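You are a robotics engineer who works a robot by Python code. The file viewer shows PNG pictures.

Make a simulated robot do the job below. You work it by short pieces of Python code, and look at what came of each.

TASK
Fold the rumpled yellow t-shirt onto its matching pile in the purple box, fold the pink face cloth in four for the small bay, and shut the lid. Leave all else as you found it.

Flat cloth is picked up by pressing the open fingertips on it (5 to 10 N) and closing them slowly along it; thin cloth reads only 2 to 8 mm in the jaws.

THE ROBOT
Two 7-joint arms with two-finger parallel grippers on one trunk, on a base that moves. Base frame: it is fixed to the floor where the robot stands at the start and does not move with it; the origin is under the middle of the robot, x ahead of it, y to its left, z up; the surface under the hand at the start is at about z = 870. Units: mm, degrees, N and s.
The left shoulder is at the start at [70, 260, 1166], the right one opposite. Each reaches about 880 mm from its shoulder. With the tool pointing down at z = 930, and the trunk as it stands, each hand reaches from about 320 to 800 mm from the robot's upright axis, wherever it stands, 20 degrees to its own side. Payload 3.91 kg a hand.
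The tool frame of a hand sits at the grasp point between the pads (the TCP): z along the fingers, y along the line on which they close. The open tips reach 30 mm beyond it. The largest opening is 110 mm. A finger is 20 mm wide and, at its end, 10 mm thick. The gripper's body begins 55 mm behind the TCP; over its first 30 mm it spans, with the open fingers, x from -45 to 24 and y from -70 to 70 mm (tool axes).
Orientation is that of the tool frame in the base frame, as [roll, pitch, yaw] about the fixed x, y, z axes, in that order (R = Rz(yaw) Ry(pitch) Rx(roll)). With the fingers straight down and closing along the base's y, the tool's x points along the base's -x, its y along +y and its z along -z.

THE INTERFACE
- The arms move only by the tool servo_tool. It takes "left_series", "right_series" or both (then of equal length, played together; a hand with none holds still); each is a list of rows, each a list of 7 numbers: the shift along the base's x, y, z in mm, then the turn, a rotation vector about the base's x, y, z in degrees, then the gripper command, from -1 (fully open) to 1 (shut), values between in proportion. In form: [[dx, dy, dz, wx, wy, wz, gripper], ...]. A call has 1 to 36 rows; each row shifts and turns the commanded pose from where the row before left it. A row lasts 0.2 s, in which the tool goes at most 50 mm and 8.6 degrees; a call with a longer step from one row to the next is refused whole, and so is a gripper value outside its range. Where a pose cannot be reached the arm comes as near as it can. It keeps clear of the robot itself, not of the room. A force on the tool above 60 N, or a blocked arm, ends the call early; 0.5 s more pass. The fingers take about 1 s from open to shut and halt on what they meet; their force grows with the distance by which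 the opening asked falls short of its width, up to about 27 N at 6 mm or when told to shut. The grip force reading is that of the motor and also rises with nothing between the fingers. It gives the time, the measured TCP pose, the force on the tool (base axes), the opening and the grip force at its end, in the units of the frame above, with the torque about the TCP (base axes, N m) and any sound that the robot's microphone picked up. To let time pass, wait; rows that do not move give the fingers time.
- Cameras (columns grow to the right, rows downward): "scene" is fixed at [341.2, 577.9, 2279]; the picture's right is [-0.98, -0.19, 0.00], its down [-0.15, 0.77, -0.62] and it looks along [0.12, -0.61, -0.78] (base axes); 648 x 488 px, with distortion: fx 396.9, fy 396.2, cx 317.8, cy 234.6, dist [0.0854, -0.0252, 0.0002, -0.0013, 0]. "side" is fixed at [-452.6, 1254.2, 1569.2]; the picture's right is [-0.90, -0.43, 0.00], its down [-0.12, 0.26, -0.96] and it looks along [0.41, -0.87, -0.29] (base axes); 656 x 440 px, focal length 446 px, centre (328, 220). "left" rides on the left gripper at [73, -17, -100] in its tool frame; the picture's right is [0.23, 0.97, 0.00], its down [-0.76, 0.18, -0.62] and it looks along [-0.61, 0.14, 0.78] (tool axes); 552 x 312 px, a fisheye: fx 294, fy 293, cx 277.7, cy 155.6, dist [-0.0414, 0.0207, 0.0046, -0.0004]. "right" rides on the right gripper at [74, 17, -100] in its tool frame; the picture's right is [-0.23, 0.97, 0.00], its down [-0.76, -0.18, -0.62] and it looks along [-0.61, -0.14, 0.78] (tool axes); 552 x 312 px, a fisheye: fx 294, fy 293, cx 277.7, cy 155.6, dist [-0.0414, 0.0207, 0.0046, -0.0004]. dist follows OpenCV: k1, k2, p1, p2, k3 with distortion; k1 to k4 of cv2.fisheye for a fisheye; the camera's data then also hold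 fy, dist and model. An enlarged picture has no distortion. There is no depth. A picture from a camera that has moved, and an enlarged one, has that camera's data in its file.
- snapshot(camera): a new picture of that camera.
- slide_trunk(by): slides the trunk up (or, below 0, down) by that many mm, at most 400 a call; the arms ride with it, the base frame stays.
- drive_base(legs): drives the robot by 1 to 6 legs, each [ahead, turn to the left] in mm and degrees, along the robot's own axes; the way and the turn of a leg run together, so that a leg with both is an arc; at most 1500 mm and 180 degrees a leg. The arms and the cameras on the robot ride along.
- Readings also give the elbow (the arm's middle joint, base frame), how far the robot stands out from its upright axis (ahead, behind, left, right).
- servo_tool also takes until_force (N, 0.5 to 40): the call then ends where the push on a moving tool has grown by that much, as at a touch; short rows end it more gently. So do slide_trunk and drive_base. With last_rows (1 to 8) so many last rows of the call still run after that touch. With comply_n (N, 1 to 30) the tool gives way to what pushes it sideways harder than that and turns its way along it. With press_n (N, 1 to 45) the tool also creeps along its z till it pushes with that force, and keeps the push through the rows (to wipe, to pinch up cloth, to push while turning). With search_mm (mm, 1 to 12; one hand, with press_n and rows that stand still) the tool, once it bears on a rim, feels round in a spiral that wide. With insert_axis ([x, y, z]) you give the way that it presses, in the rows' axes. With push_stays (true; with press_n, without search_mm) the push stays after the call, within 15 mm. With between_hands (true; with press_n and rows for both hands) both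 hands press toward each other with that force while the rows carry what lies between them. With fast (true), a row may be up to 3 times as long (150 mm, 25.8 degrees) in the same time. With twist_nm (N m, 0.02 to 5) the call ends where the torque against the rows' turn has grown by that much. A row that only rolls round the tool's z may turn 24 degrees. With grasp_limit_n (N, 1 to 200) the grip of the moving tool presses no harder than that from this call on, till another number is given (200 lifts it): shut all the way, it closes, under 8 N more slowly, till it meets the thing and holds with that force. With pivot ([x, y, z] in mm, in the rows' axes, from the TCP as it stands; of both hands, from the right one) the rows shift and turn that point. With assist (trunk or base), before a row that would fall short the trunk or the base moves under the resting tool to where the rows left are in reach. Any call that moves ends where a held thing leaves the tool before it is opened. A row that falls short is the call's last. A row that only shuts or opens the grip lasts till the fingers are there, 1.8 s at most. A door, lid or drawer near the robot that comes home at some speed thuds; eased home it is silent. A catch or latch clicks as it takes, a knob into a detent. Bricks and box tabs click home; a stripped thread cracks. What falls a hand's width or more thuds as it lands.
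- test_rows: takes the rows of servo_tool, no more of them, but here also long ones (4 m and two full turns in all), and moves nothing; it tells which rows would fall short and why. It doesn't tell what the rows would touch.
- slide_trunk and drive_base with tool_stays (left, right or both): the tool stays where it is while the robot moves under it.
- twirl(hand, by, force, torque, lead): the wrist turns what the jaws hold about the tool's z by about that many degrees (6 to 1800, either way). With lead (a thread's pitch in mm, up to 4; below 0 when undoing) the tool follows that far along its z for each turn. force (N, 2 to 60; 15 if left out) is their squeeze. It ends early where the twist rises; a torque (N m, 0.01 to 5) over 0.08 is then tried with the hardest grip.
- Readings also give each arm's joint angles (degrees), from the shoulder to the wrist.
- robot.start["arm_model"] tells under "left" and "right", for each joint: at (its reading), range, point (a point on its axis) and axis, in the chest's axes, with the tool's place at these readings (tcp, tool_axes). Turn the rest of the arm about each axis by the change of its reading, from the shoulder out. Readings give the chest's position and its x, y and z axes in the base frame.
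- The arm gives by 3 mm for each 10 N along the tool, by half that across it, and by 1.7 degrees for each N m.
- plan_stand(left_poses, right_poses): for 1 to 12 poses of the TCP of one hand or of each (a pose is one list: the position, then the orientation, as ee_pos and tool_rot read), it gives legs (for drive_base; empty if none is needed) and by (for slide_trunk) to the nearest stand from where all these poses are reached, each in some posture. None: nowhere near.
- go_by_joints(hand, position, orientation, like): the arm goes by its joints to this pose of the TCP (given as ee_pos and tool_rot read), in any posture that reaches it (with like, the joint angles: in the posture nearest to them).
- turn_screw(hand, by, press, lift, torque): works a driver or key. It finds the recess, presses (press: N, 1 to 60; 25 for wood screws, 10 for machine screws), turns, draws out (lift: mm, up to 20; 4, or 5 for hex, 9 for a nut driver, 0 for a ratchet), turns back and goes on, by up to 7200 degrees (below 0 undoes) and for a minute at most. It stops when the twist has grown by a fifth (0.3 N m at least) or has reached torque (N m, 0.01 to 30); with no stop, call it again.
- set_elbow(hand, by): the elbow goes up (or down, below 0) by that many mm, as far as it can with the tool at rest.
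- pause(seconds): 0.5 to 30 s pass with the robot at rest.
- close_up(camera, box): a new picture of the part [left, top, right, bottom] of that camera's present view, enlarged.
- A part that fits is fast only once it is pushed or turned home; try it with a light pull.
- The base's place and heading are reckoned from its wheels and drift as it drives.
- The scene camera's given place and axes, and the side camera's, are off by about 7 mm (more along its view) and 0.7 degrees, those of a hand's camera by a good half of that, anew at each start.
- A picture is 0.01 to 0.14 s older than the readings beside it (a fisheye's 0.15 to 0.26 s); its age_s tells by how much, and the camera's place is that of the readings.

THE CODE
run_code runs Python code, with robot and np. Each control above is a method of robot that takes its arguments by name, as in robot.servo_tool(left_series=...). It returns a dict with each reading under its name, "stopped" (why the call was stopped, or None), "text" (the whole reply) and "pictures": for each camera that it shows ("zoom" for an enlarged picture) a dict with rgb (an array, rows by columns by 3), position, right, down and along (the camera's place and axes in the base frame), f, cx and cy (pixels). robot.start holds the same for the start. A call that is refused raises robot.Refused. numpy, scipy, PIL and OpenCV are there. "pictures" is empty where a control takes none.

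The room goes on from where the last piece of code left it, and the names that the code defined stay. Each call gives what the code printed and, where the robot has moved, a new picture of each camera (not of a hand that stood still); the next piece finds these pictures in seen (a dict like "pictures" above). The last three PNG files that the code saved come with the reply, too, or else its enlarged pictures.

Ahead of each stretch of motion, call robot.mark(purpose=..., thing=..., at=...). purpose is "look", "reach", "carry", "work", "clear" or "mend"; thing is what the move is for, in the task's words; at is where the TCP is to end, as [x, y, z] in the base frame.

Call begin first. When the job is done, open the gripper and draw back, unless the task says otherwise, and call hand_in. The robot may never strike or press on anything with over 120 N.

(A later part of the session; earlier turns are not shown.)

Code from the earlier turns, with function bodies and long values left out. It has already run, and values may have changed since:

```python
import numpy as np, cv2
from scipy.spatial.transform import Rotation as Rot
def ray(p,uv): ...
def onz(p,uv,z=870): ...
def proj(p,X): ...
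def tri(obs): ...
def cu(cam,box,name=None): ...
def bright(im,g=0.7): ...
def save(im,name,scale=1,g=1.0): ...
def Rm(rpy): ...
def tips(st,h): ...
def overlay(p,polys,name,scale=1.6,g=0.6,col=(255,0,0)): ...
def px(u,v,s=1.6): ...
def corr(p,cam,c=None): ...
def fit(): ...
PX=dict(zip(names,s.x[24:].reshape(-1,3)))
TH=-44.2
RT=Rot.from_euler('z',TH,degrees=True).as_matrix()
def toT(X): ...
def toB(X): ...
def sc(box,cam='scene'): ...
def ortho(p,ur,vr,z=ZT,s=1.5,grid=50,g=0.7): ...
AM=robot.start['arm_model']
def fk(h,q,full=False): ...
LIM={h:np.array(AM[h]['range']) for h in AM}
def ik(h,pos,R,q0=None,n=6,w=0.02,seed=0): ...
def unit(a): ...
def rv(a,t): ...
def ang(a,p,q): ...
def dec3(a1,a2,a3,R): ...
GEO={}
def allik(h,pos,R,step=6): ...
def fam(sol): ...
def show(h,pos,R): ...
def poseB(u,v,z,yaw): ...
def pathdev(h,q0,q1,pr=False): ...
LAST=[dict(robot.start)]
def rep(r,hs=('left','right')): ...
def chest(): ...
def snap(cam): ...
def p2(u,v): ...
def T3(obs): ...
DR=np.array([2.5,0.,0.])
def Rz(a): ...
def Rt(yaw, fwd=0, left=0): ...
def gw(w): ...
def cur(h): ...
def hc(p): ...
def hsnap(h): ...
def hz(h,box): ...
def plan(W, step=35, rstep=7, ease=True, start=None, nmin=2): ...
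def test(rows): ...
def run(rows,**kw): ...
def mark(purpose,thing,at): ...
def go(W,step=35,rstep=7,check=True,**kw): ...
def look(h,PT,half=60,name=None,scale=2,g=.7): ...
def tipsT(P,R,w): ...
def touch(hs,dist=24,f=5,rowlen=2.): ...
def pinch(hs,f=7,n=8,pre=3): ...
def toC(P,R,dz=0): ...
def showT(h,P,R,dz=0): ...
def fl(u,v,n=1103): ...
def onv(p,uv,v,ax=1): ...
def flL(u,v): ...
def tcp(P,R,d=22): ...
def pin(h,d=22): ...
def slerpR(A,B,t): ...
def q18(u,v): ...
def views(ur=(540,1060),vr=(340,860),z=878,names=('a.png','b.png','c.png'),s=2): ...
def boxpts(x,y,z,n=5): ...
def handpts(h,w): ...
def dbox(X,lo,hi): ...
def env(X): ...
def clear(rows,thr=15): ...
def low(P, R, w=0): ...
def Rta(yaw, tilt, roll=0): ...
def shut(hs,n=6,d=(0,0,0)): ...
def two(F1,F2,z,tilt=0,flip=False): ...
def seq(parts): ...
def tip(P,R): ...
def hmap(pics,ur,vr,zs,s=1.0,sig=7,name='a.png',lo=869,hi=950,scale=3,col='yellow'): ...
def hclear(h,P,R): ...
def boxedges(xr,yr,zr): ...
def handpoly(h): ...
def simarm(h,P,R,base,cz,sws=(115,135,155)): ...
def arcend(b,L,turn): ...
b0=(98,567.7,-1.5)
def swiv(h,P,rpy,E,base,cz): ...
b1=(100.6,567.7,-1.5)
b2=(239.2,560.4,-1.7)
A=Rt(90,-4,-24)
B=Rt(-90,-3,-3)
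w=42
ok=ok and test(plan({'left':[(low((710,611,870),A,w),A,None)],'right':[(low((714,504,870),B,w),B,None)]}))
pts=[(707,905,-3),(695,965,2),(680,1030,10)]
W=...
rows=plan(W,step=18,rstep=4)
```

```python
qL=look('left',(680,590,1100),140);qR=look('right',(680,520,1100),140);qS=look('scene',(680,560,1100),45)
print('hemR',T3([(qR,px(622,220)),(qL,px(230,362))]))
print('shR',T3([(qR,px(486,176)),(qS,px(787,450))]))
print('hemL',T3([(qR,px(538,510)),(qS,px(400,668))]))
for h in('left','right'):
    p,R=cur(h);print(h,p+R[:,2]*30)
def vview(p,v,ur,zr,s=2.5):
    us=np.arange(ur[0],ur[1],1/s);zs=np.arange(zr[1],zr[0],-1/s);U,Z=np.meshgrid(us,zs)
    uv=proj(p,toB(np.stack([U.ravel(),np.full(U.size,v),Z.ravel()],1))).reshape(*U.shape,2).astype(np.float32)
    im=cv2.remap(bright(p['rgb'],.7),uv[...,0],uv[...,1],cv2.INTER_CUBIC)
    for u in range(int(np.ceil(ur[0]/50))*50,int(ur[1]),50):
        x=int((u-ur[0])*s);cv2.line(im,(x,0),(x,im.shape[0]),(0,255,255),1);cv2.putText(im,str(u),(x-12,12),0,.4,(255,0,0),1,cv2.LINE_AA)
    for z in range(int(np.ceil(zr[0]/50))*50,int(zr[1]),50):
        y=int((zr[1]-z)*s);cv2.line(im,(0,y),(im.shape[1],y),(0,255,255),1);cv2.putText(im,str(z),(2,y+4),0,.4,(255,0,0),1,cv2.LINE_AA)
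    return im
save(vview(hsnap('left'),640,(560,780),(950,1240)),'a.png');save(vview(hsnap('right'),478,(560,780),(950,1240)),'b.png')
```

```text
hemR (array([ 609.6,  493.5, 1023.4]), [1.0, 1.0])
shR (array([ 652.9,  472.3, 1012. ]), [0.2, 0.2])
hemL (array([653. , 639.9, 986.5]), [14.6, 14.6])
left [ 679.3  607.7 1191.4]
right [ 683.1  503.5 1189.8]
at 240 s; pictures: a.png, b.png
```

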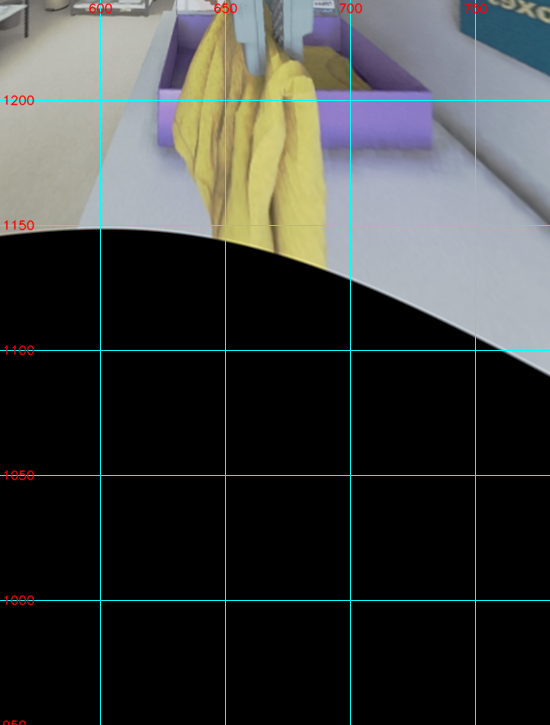

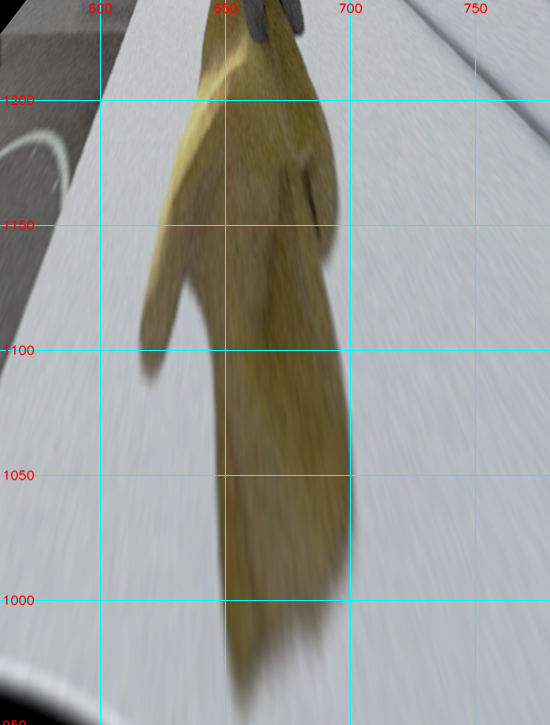

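```python
def base():
    b=LAST[0]['robot x, y, heading'];p=toT([b[0],b[1],0])-DR;return (p[0],p[1],b[2]-TH)
def back(P,R,b1,b0):
    # pose P,R wanted when standing at b1 -> pose while standing at b0
    C=Rm([0,0,b0[2]-b1[2]]);return np.array([b0[0],b0[1],0])+C@(np.array(P,float)-[b1[0],b1[1],0]),C@R
b0=base();b1=arcend(b0,252,-17);print(np.round(b0,1),np.round(b1,1))
A=Rt(90,26,-26);B=Rt(-90,26,-6)
TL,TR=tip((958,322,1216),A),tip((962,218,1214),B)
for u,z,fw in((1000,1170,28),(1015,1100,28),(900,1030,26),(795,945,24)):
    for h,v,R in(('left',285,Rt(90,fw,-27)),('right',181,Rt(-90,fw,-8))):
        print('  ',h,u,z,simarm(h,tip((u,v,z),R),R,b1,1330,(135,145)))
W={'left':[(*back(TL,A,b1,b0),1)],'right':[(*back(TR,B,b1,b0),1)]}
print(W['left'][0][0],W['right'][0][0])
rows=plan(W,step=18,rstep=4);ok=test(rows)
```

```text
[ 98.2 567.7  -1.5] [345.5 524.1 -18.5]
   left 1000 1170 d548 |135 mg22 q6 -6 q7 96 E[825, 604, 1448] lid293 |145 mg20 q6 -2 q7 101 E[813, 592, 1463] lid293
   right 1000 1170 d571 |135 mg19 q6 2 q7 42 E[669, 134, 1448] lid149 |145 mg25 q6 7 q7 46 E[669, 148, 1460] lid150
   left 1015 1100 d562 |135 mg21 q6 -9 q7 91 E[834, 592, 1396] lid275 |145 mg19 q6 -6 q7 96 E[825, 579, 1409] lid275
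   right 1015 1100 d586 |135 mg23 q6 -2 q7 37 E[687, 145, 1394] lid111 |145 mg24 q6 3 q7 41 E[688, 158, 1404] lid115
   left 900 1030 d499 |135 mg18 q6 -26 q7 111 E[828, 574, 1376] lid259 |145 mg15 q6 -23 q7 116 E[816, 558, 1393] lid259
   right 900 1030 d488 |135 mg26 q6 -15 q7 62 E[663, 89, 1401] lid72 |145 mg18 q6 -13 q7 66 E[669, 110, 1418] lid83
   left 795 945 d473 |135 mg10 q6 -40 q7 125 E[803, 528, 1314] lid240 |145 mg4 q6 -37 q7 132 E[782, 501, 1340] lid240
   right 795 945 d423 |135 mg23 q6 -33 q7 73 E[652, 56, 1340] lid16 |145 mg16 q6 -32 q7 76 E[664, 79, 1359] lid35
[ 727.2  561.9 1240. ] [ 763.9  454.3 1240.8]
test 8 rows: every row is in reach
at 240 s; pictures: scene, side
```

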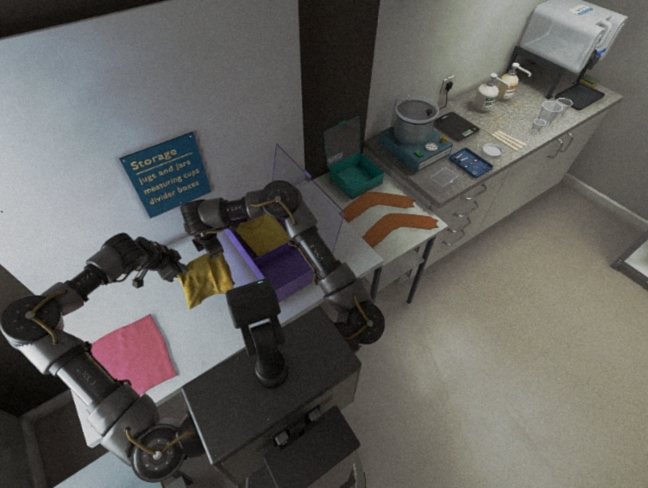

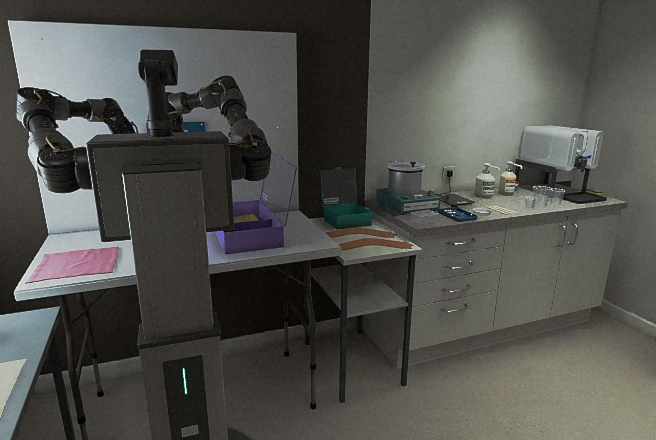

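```python
b1=arcend(b0,238,-16)
W={'left':[(*back(TL,A,b1,b0),1)],'right':[(*back(TR,B,b1,b0),1)]}
rows=plan(W,step=18,rstep=4)
if test(rows):
    r=run(rows)
    if not r['stopped']: rep(robot.drive_base(legs=[[238,-16]]))
    qL=look('left',(900,260,1000),150,'a.png',1.6)
    qR=look('right',(900,240,1000),150,'b.png',1.6)
    qS=look('scene',(860,240,1080),70,'c.png',1.6)
```

```text
test 9 rows: every row is in reach
t 242.7 stopped None
  left T [ 742.8  550.6 1240.8] rpyT [151.6  25.   99.2] w 7.4 gf 10.2 F [-0.4  0.  -0.2] q [116, 9, -107, 89, -56, -5, 100] E [ 522.  845. 1488.]
  right T [ 777.4  442.2 1241.3] rpyT [-153.5   -6.   -75.4] w 8.4 gf 26.9 F [ 0.2  0.1 -0.4] q [122, 8, -121, 78, -59, 11, 55] E [ 491.  268. 1515.]
  base T [100.7 567.7] head -1.5 chest z 1330.8
   left joints allow a turn about the tool's z of [290.0, -80.0]
   right joints allow a turn about the tool's z of [130.0, -240.0]
t 245.5 stopped None
  left T [ 944.6  339.3 1240.8] rpyT [151.6  25.   83.5] w 7.4 gf 10.7 F [-0.4  0.4 -0.1] q [116, 9, -107, 89, -56, -5, 100] E [ 811.  682. 1488.]
  right T [ 948.5  224.8 1241.8] rpyT [-153.7   -5.9  -91. ] w 8.4 gf 27.0 F [ 0.1  0.2 -0.8] q [122, 8, -121, 78, -59, 11, 55] E [ 626.  135. 1515.]
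  base T [328.5 527.7] head -17.2 chest z 1330.8
at 249 s; pictures: scene, right, left, side, a.png, b.png, c.png
```

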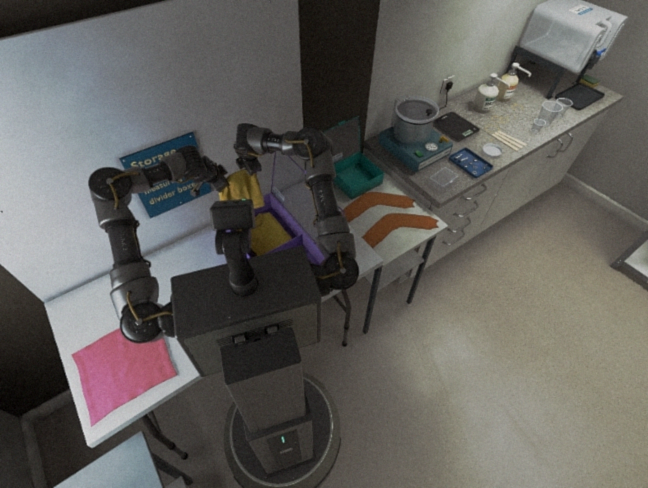

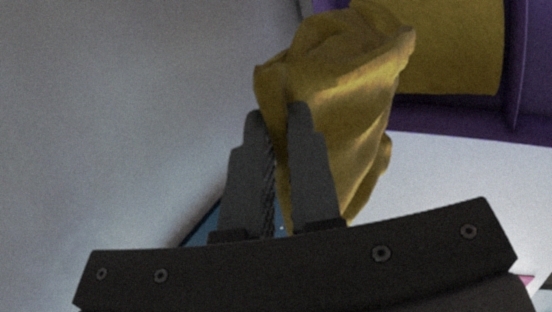

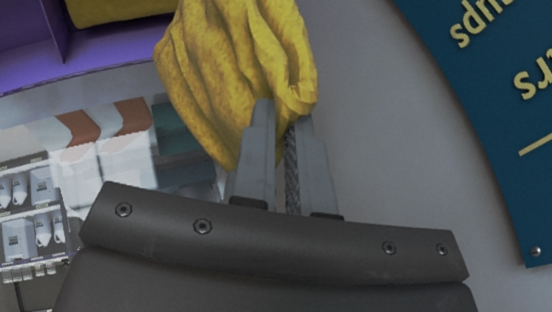

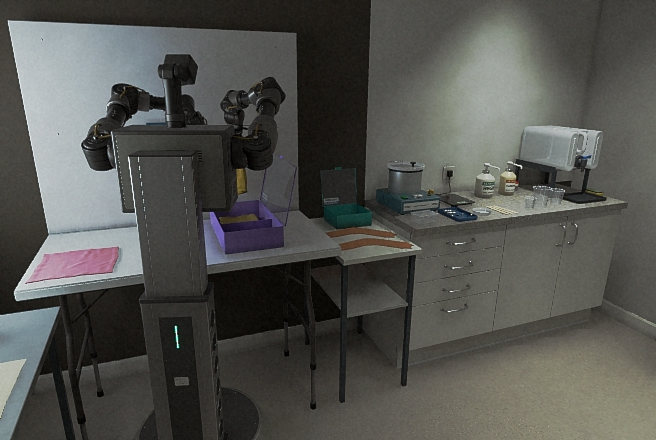

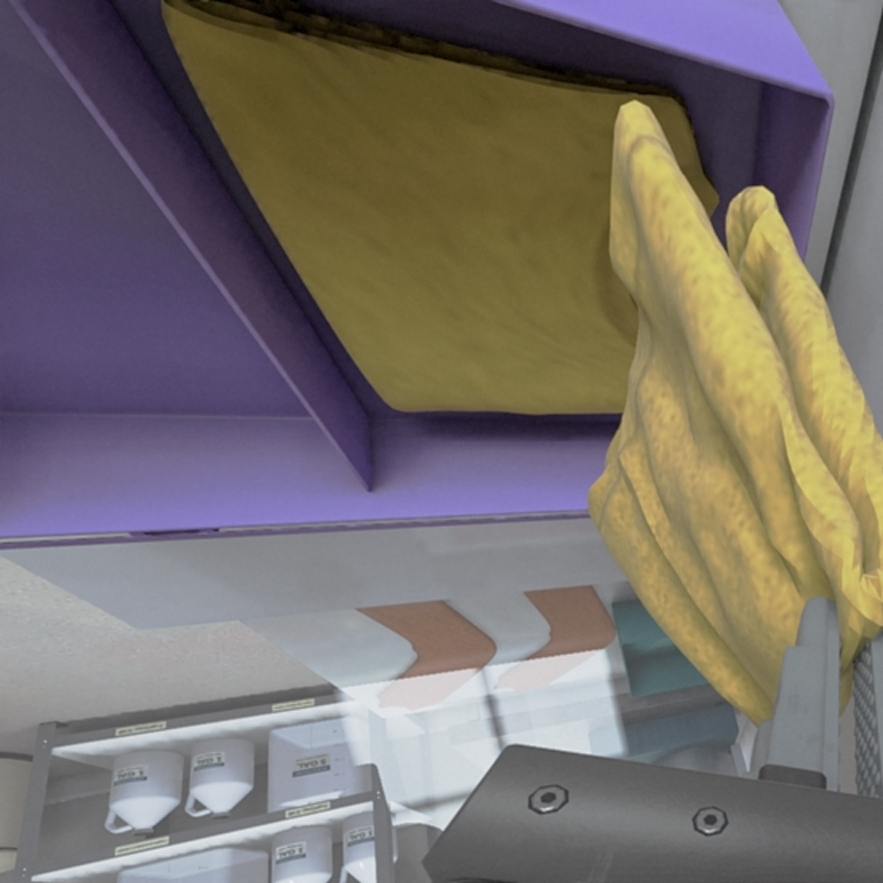

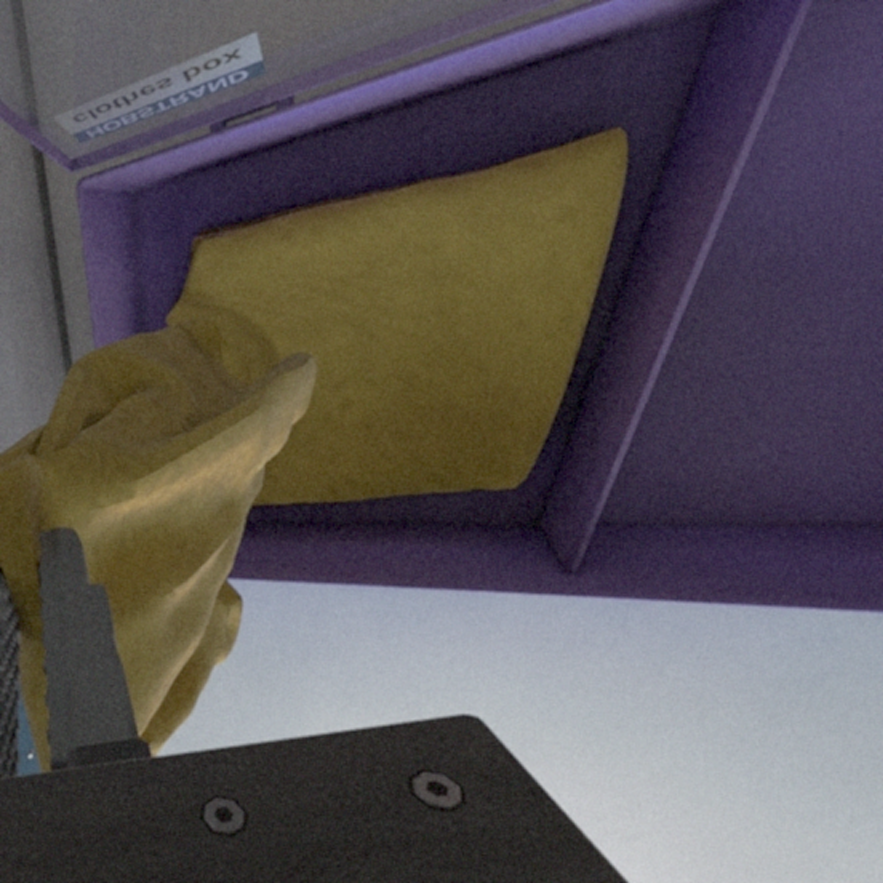

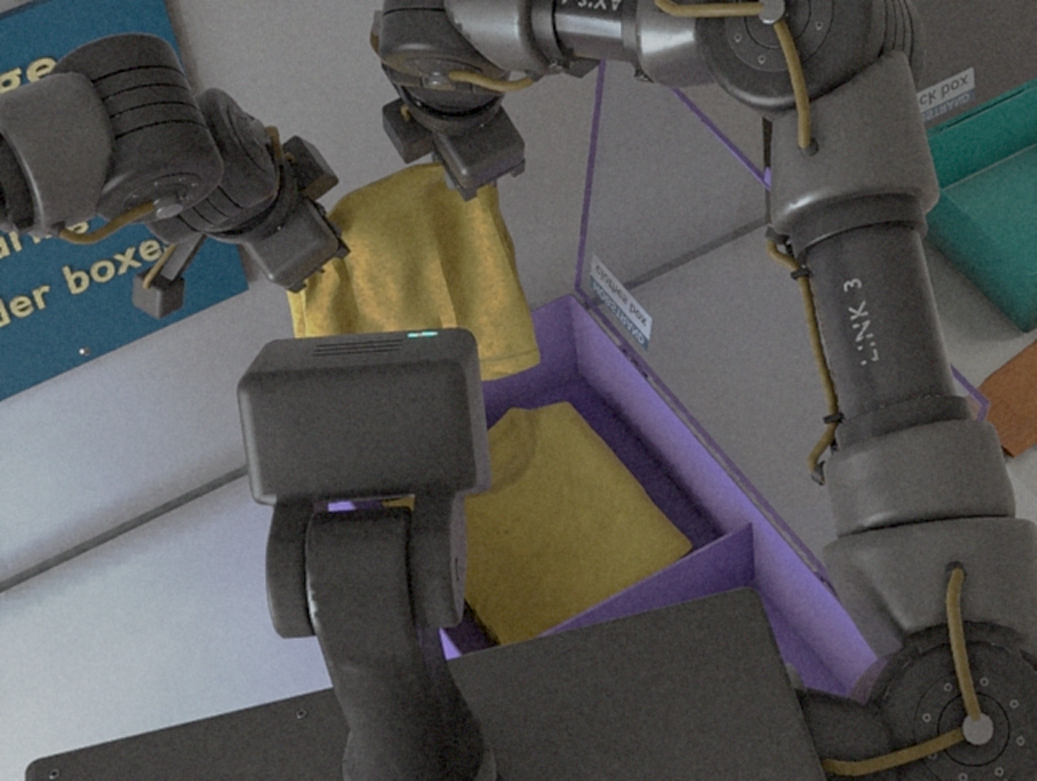

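```python
def at(q,uv,z): return toT(onz(q,uv,z))[0].round(1)
print('L div R end',at(qL,px(371,490),950),' L farleft',at(qL,px(832,97),968))
print('R farright',at(qR,px(78,181),968),' R div L end',at(qR,px(577,571),950))
print('S farright',at(qS,px(574,296),968),'S div R end',at(qS,px(752,524),950))
print('pile NR',T3([(qL,px(392,409)),(qR,px(626,131))]),at(qS,px(692,548),908))
print('pile NL',T3([(qL,px(163,8)),(qR,px(519,487))]))
print('pile FR',at(qR,px(197,239),908),at(qS,px(568,402),908),'FL',at(qL,px(678,99),908))
print('hemR',T3([(qL,px(592,492)),(qR,px(310,356)),(qS,px(540,363))]))
print('hemL',T3([(qL,px(630,103)),(qR,px(236,592))]))
for h in('left','right'):
    p,R=cur(h);print(h,p+R[:,2]*30)
print({k:toT(v).round(1).tolist() for k,v in PX.items()})
```

```text
L div R end [758.3 112.9 950. ]  L farleft [1025.4  358.7  968. ]
R farright [1027.4  109.6  968. ]  R div L end [752.3 355.1 950. ]
S farright [1022.6  110.   968. ] S div R end [750.6 112.9 950. ]
pile NR (array([784.6, 148.7, 916.4]), [0.5, 0.5]) [785.9 147.7 908. ]
pile NL (array([782.5, 315.2, 918.2]), [0.4, 0.4])
pile FR [974.8 149.2 908. ] [973.8 150.8 908. ] FL [970.2 325.  908. ]
hemR (array([ 896.8,  204. , 1050.8]), [5.1, 1.1, 4.3])
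hemL (array([ 931.9,  352.3, 1005. ]), [0.1, 0.1])
left [ 955.1  326.6 1216.9]
right [ 959.2  221.8 1215. ]
{'pFR': [806.5, 775.9, 874.5], 'pNR': [525.0, 781.5, 875.2], 'pNL': [525.0, 1060.9, 875.3], 'pFL': [807.2, 1055.0, 876.3], 'tNL': [481.4, 1085.0, 868.8], 'tFL': [1082.4, 1087.7, 869.2], 'bFLt': [1024.8, 361.2, 967.6], 'bNLt': [565.1, 357.0, 967.8], 'bNLb': [568.4, 357.6, 869.4], 'divR': [752.8, 111.3, 949.5], 'seam': [480.6, 476.2, 868.6], 'lidN': [564.4, 42.9, 1218.6], 'shirtC': [687.6, 565.7, 874.2]}
at 249 s; pictures: none, as the robot has not moved
```

```python
def pose2(uL,uR,z,fw,ll=-27,lr=-8,vl=287.5,vr=183):
    A=Rt(90,fw,ll);B=Rt(-90,fw,lr);return (tip((uL,vl,z),A),A,1),(tip((uR,vr,z),B),B,1)
P=[pose2(990,998,1175,28),pose2(1002,1014,1125,28),pose2(1000,1014,1102,28),pose2(950,960,1088,28),pose2(890,895,1064,27),pose2(843,845,1026,26)]
W={'left':[p[0] for p in P],'right':[p[1] for p in P]}
rows=plan(W,step=20,rstep=4);clear(rows,30)
if test(rows):
    r=run(rows)
    qL=look('left',(900,260,960),150,'a.png',1.6)
    qR=look('right',(900,220,960),150,'b.png',1.6,.55)
    qS=look('side',(820,200,1080),70,'c.png',1.6)
```

```text
clearance left {}
 clearance right {('cam', 'lid'): (27.1, 18)}
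test 18 rows: every row is in reach
t 252.6 stopped None
  left T [ 832.9  300.1 1049.7] rpyT [151.7  25.8  83.4] w 7.4 gf 10.8 F [-0.3  0.4 -0.4] q [98, -2, -113, 99, -53, -32, 114] E [ 820.  605. 1369.]
  right T [ 834.7  186.4 1053. ] rpyT [-154.1   -7.8  -91.7] w 8.4 gf 26.6 F [-0.1  0.3 -0.4] q [106, 21, -124, 108, -56, -20, 66] E [ 623.   48. 1416.]
  base T [328.5 527.7] head -17.2 chest z 1330.6
   left joints allow a turn about the tool's z of [300.0, -70.0]
   right joints allow a turn about the tool's z of [110.0, -240.0]
at 257 s; pictures: scene, right, left, side, a.png, b.png, c.png
```

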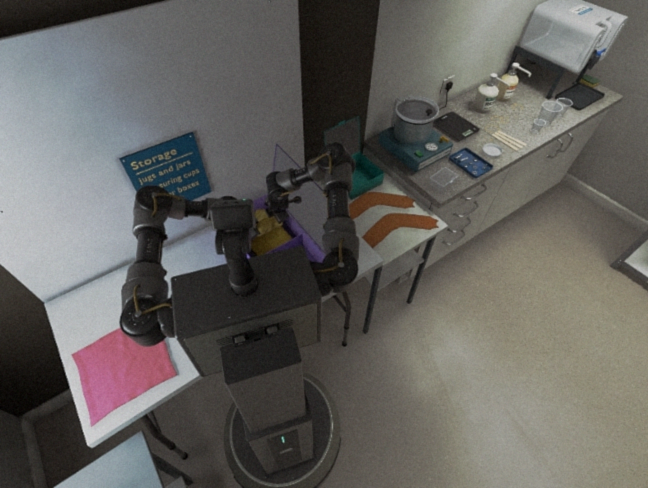

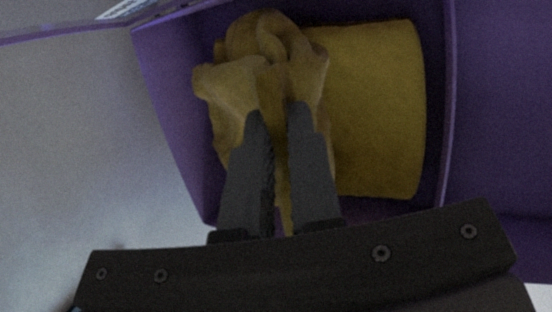

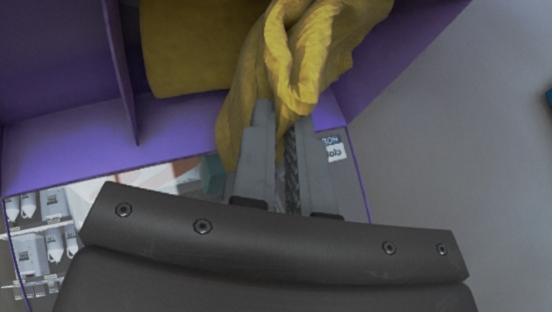

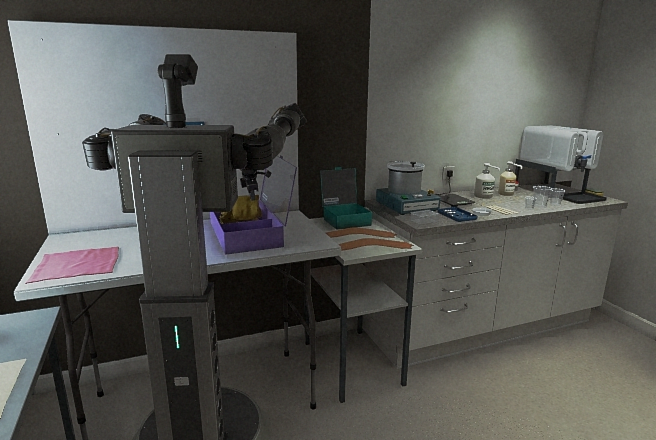

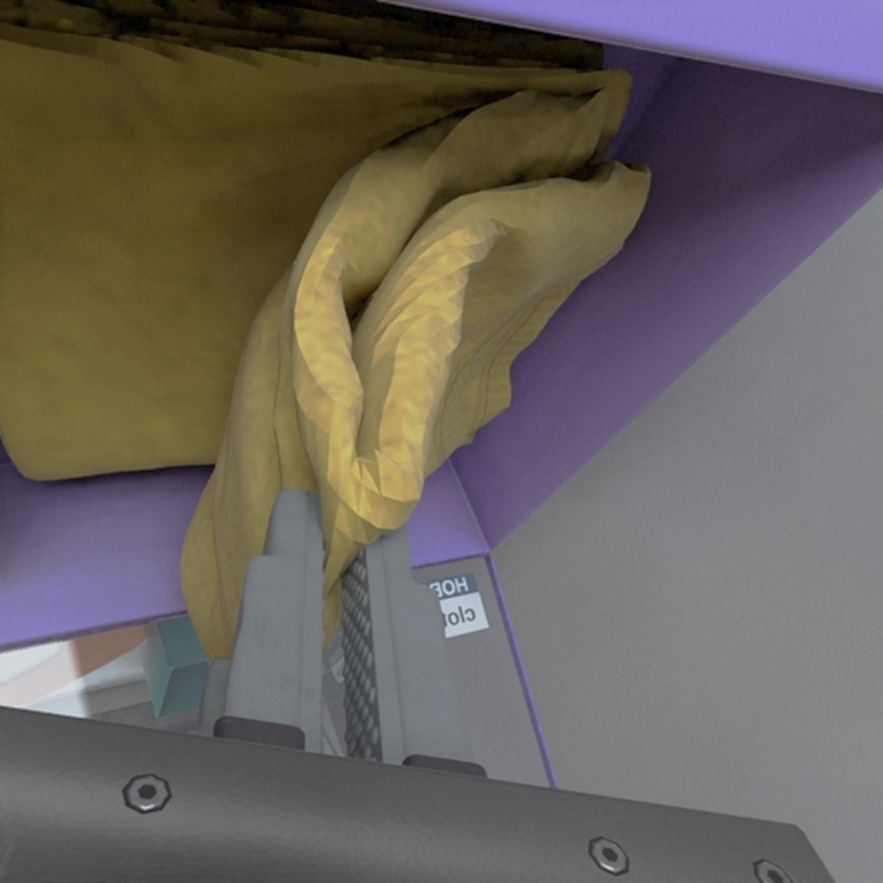

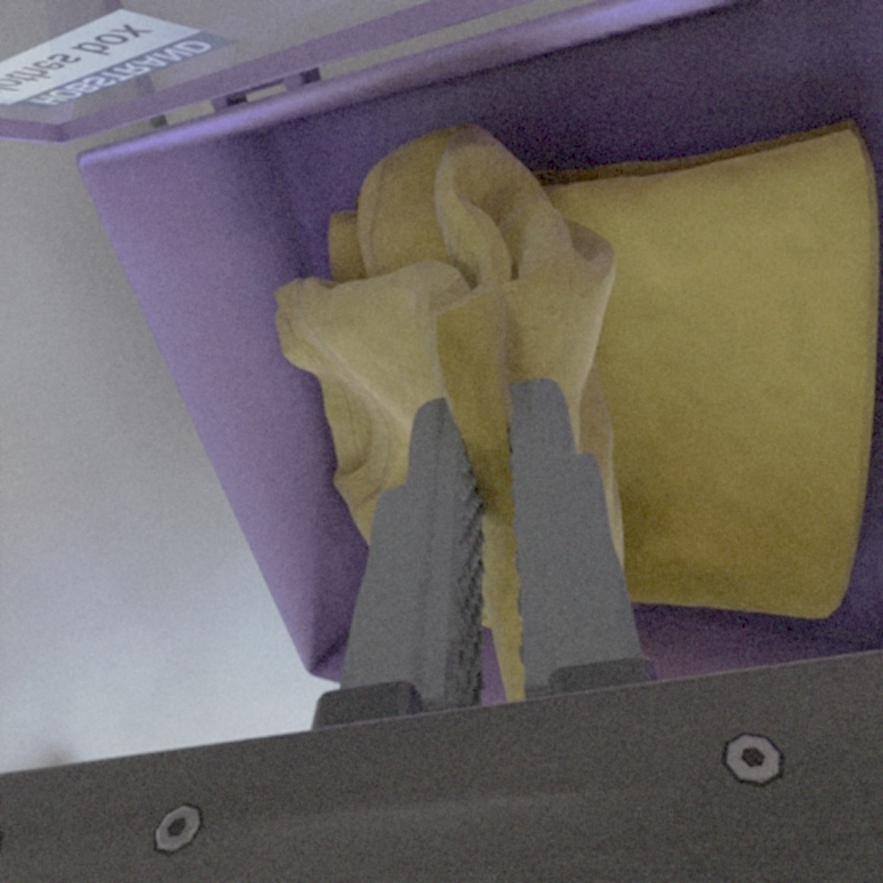

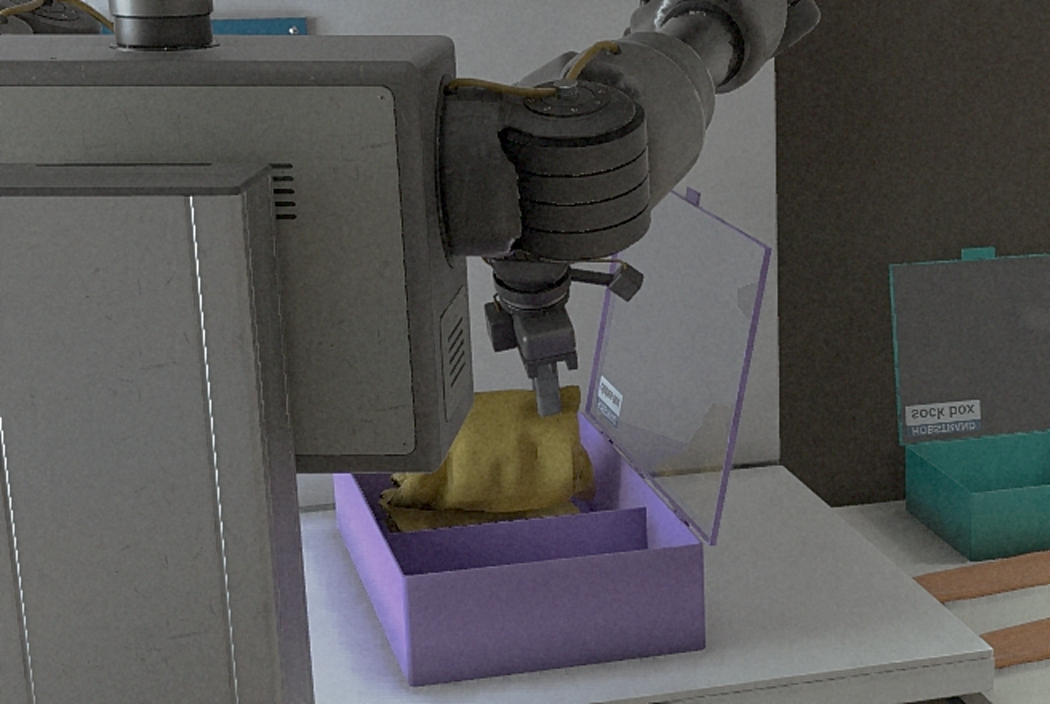

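```python
qS=look('scene',(900,220,960),34,'a.png',1.6,.6)
qD=look('side',(880,230,970),32,'b.png',1.6,.55)
qR2=look('right',(900,180,950),85,'c.png',1.7,.5)
print(toT(qR['position']),toT(qL['position']))
for n,uv in dict(shR=(285,295),hemtop=(462,127),bulge=(612,250),pileFR=(330,213),loop=(365,180)).items():
    print(n,[at(qR,px(*uv),z).tolist() for z in(910,940,970)])
for n,uv in dict(hemL=(605,92),shL=(648,170),pileFL=(628,72),collar=(510,400)).items():
    print(n,[at(qL,px(*uv),z).tolist() for z in(910,930,950)])
```

```text
[ 771.3  123.2 1143.5] [ 777.6  409.5 1090.5]
shR [[1011.7, 178.4, 910.0], [980.9, 171.3, 940.0], [950.0, 164.3, 970.0]]
hemtop [[904.5, 127.5, 910.0], [887.3, 126.9, 940.0], [870.2, 126.4, 970.0]]
bulge [[855.5, 172.8, 910.0], [844.7, 166.4, 940.0], [833.8, 160.0, 970.0]]
pileFR [[972.3, 147.6, 910.0], [946.5, 144.5, 940.0], [920.6, 141.4, 970.0]]
loop [[950.8, 138.1, 910.0], [927.7, 136.2, 940.0], [904.6, 134.3, 970.0]]
hemL [[965.6, 317.2, 910.0], [944.7, 327.4, 930.0], [923.9, 337.7, 950.0]]
shL [[1005.5, 295.7, 910.0], [980.3, 308.3, 930.0], [955.0, 320.9, 950.0]]
pileFL [[969.5, 323.3, 910.0], [948.3, 332.8, 930.0], [927.0, 342.4, 950.0]]
collar [[1026.9, 171.6, 910.0], [999.3, 197.9, 930.0], [971.6, 224.3, 950.0]]
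at 265 s; pictures: a.png, b.png, c.png
```

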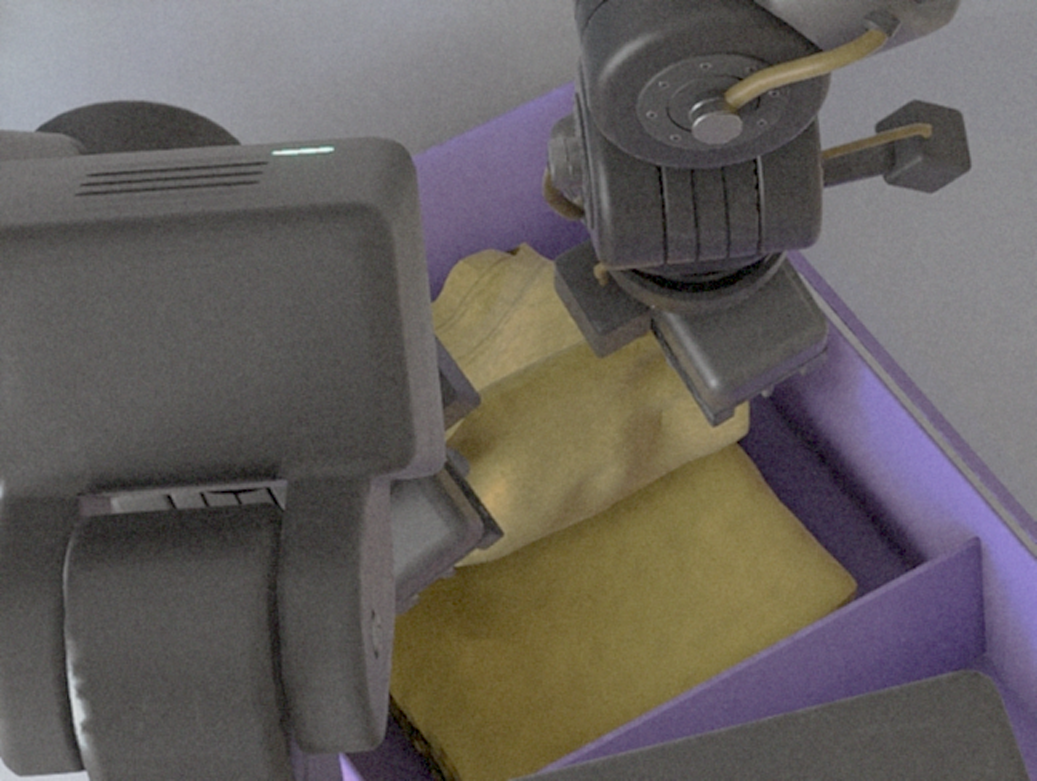

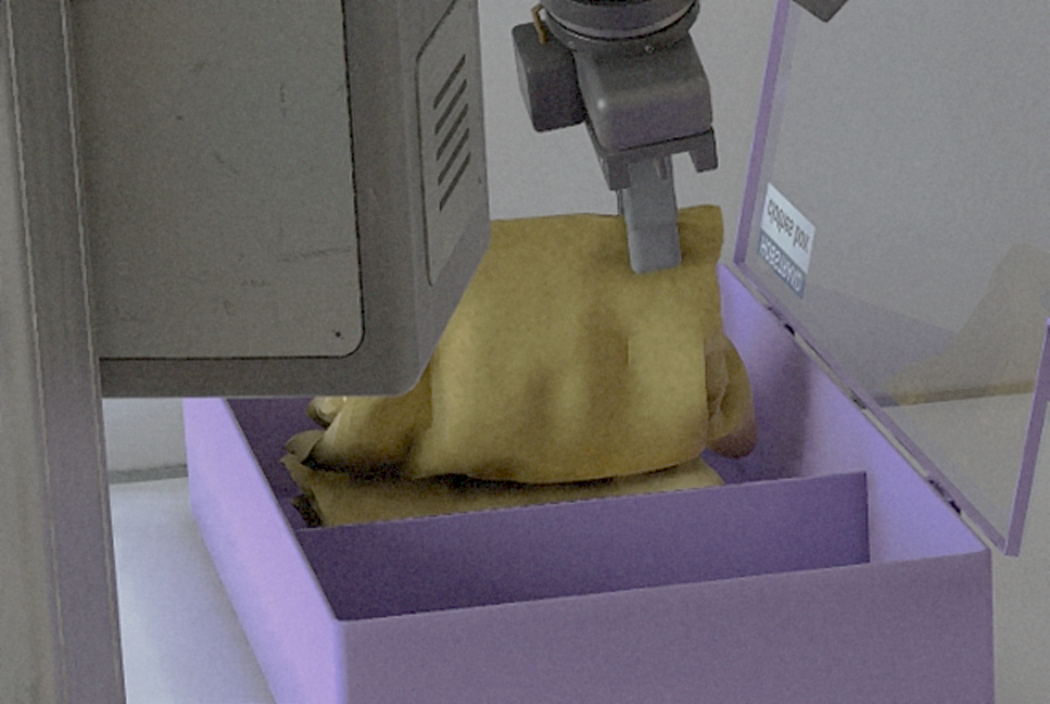

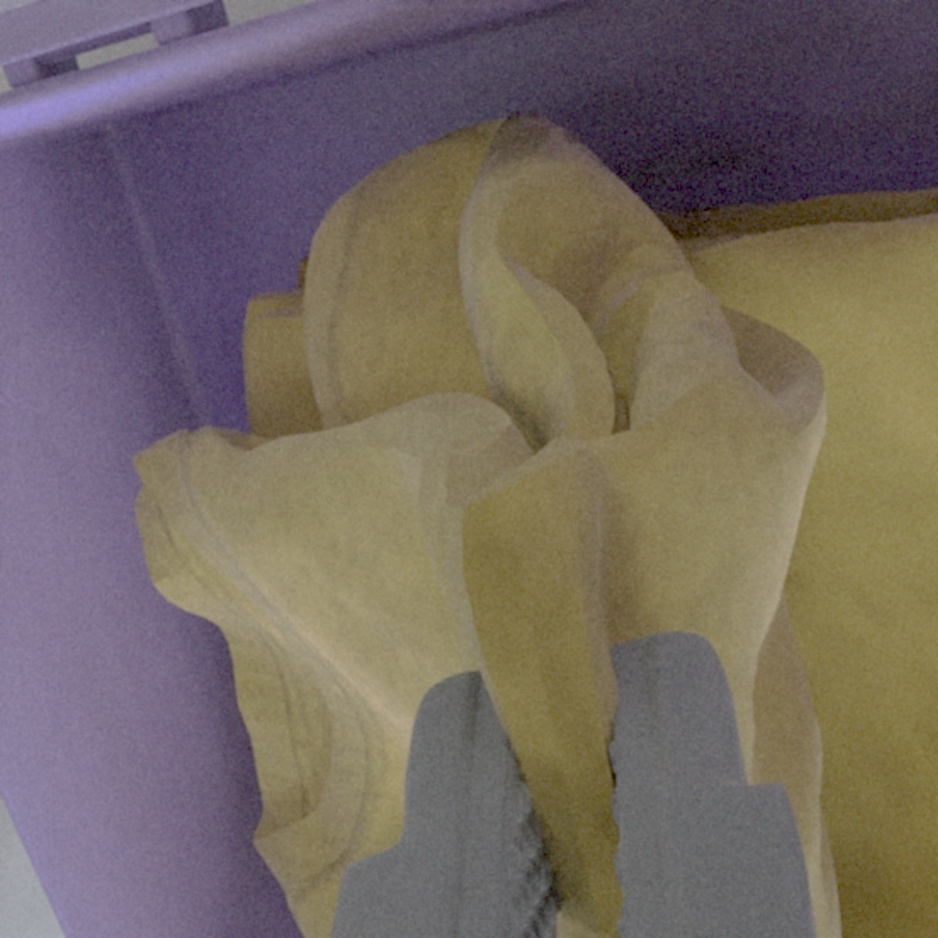

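```python
def links(h,q,c,C):
    g=GEO[h];at_=np.array(AM[h]['at']);Rc=np.eye(3);t=np.zeros(3);out=[]
    for i in range(7):
        out.append(c+C@(Rc@g['P'][i]+t))
        Ri=rv(g['Ax'][i],np.radians(q[i]-at_[i]));t=t+Rc@(g['P'][i]-Ri@g['P'][i]);Rc=Rc@Ri
    return np.array(out),Rc
def chestT():
    c,Cx=chest();return toT(c)-DR,RT.T@Cx
def armlid(h,q):
    c,C=chestT();Pn,_=links(h,q,c,C)
    return [round(float(env(np.linspace(Pn[i],Pn[i+1],15))['lid'].min())) for i in range(1,6)],Pn.round().astype(int).tolist()[2:6]
def predict(h,P,R,sw):
    p,Rc_=toC(P,R);s=allik(h,p,Rc_,step=3);q0=np.array(LAST[0][h+'_joint angles'])
    s=s[np.abs((s[:,8]-sw+180)%360-180)<3]
    return s[np.abs(s[:,:7]-q0).sum(1).argmin()] if len(s) else None
p,R=cur('right');b=base();c,C=chestT()
print('swivel now',swiv('right',p,Rot.from_matrix(R).as_euler('xyz',degrees=True),toT(LAST[0]['right_elbow'])-DR,b,1330))
print(armlid('right',LAST[0]['right_joint angles']))
for fw in(20,25):
  for u,z in((792,960),(802,942)):
    l,r_=pose2(u,u,z,fw,vl=291,vr=186)
    print(fw,u,z,hclear('left',l[0],l[1])[:2],hclear('right',r_[0],r_[1])[:2])
    for sw in(128,138):
        s=predict('right',r_[0],r_[1],sw);print('   ',sw,s[:8].round(),armlid('right',s[:7]))
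```

```text
swivel now (132, 450)
([253, 173, 151, 160, 141], [[401, 190, 1360], [620, 48, 1416], [740, 212, 1300], [750, 212, 1223]])
20 792 960 (np.float64(14.248988790458462), 'div') (np.float64(16.584831915478418), 'lid')
    128 [  94.   20. -117.  108.  -64.  -26.   69.   20.] ([239, 109, 98, 170, 151], [[406, 190, 1338], [633, 51, 1341], [731, 237, 1238], [726, 239, 1161]])
    138 [  98.   16. -125.  108.  -57.  -24.   72.   22.] ([244, 135, 123, 177, 158], [[410, 197, 1346], [646, 73, 1364], [731, 248, 1234], [727, 247, 1156]])
20 802 942 (np.float64(15.176708811082154), 'left') (np.float64(12.230237794684395), 'lid')
    128 [  91.   19. -117.  104.  -63.  -26.   65.   21.] ([237, 92, 85, 167, 148], [[407, 192, 1333], [637, 56, 1324], [743, 236, 1220], [738, 240, 1143]])
    138 [  95.   15. -125.  104.  -56.  -24.   69.   22.] ([242, 119, 110, 174, 154], [[412, 198, 1341], [649, 77, 1347], [742, 247, 1216], [739, 248, 1138]])
25 792 960 (np.float64(11.740979936139778), 'div') (np.float64(14.464098720740452), 'lid')
    128 [  93.   21. -118.  112.  -63.  -33.   71.   21.] ([238, 102, 90, 170, 151], [[405, 189, 1336], [630, 45, 1335], [716, 236, 1230], [707, 240, 1153]])
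    138 [  97.   17. -126.  112.  -57.  -32.   74.   21.] ([243, 128, 115, 177, 158], [[409, 196, 1344], [643, 68, 1358], [715, 247, 1226], [708, 248, 1149]])
25 802 942 (np.float64(11.935304338508516), 'div') (np.float64(10.10950459994643), 'lid')
    128 [  90.   20. -117.  107.  -61.  -34.   67.   23.] ([236, 86, 77, 167, 148], [[406, 190, 1331], [633, 50, 1318], [728, 235, 1212], [720, 242, 1135]])
    138 [  94.   16. -126.  107.  -55.  -32.   70.   21.] ([240, 112, 102, 174, 155], [[411, 197, 1339], [646, 72, 1341], [727, 247, 1208], [721, 250, 1131]])
at 265 s; pictures: none, as the robot has not moved
```

```python
P=[pose2(812,813,996,23,vl=289,vr=185),pose2(791,791,963,20,vl=291,vr=187),pose2(797,797,944,20,vl=291,vr=187)]
W={'left':[p[0] for p in P],'right':[p[1] for p in P]}
rows=plan(W,step=12,rstep=4);clear(rows,30)
if test(rows):
    r=run(rows,until_force=8)
    qL=look('left',(880,270,930),150,'a.png',1.6,.6)
    qR=look('right',(880,200,930),150,'b.png',1.6,.5)
    qS=look('scene',(880,220,940),34,'c.png',1.6,.6)
```

```text
clearance left {('fing', 'div'): (20.4, 9), ('body', 'left'): (16.7, 10)}
 clearance right {('cam', 'lid'): (13.7, 10), ('fing', 'div'): (21.5, 9)}
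test 10 rows: every row is in reach
t 273.5 stopped None
  left T [790.1 304.8 968.8] rpyT [158.9  26.7  85.2] w 7.4 gf 10.4 F [-0.8  0.2  0.5] q [89, -2, -117, 98, -46, -34, 111] E [ 820.  602. 1308.]
  right T [789.1 191.2 971.4] rpyT [-159.5   -7.6  -91.7] w 8.4 gf 27.3 F [-0.2  0.4  0.1] q [96, 22, -124, 108, -57, -26, 67] E [ 630.   42. 1351.]
  base T [328.5 527.7] head -17.2 chest z 1329.2
   left joints allow a turn about the tool's z of [300.0, -100.0]
   right joints allow a turn about the tool's z of [110.0, -240.0]
at 274 s; pictures: scene, right, left, side, a.png, b.png, c.png
```

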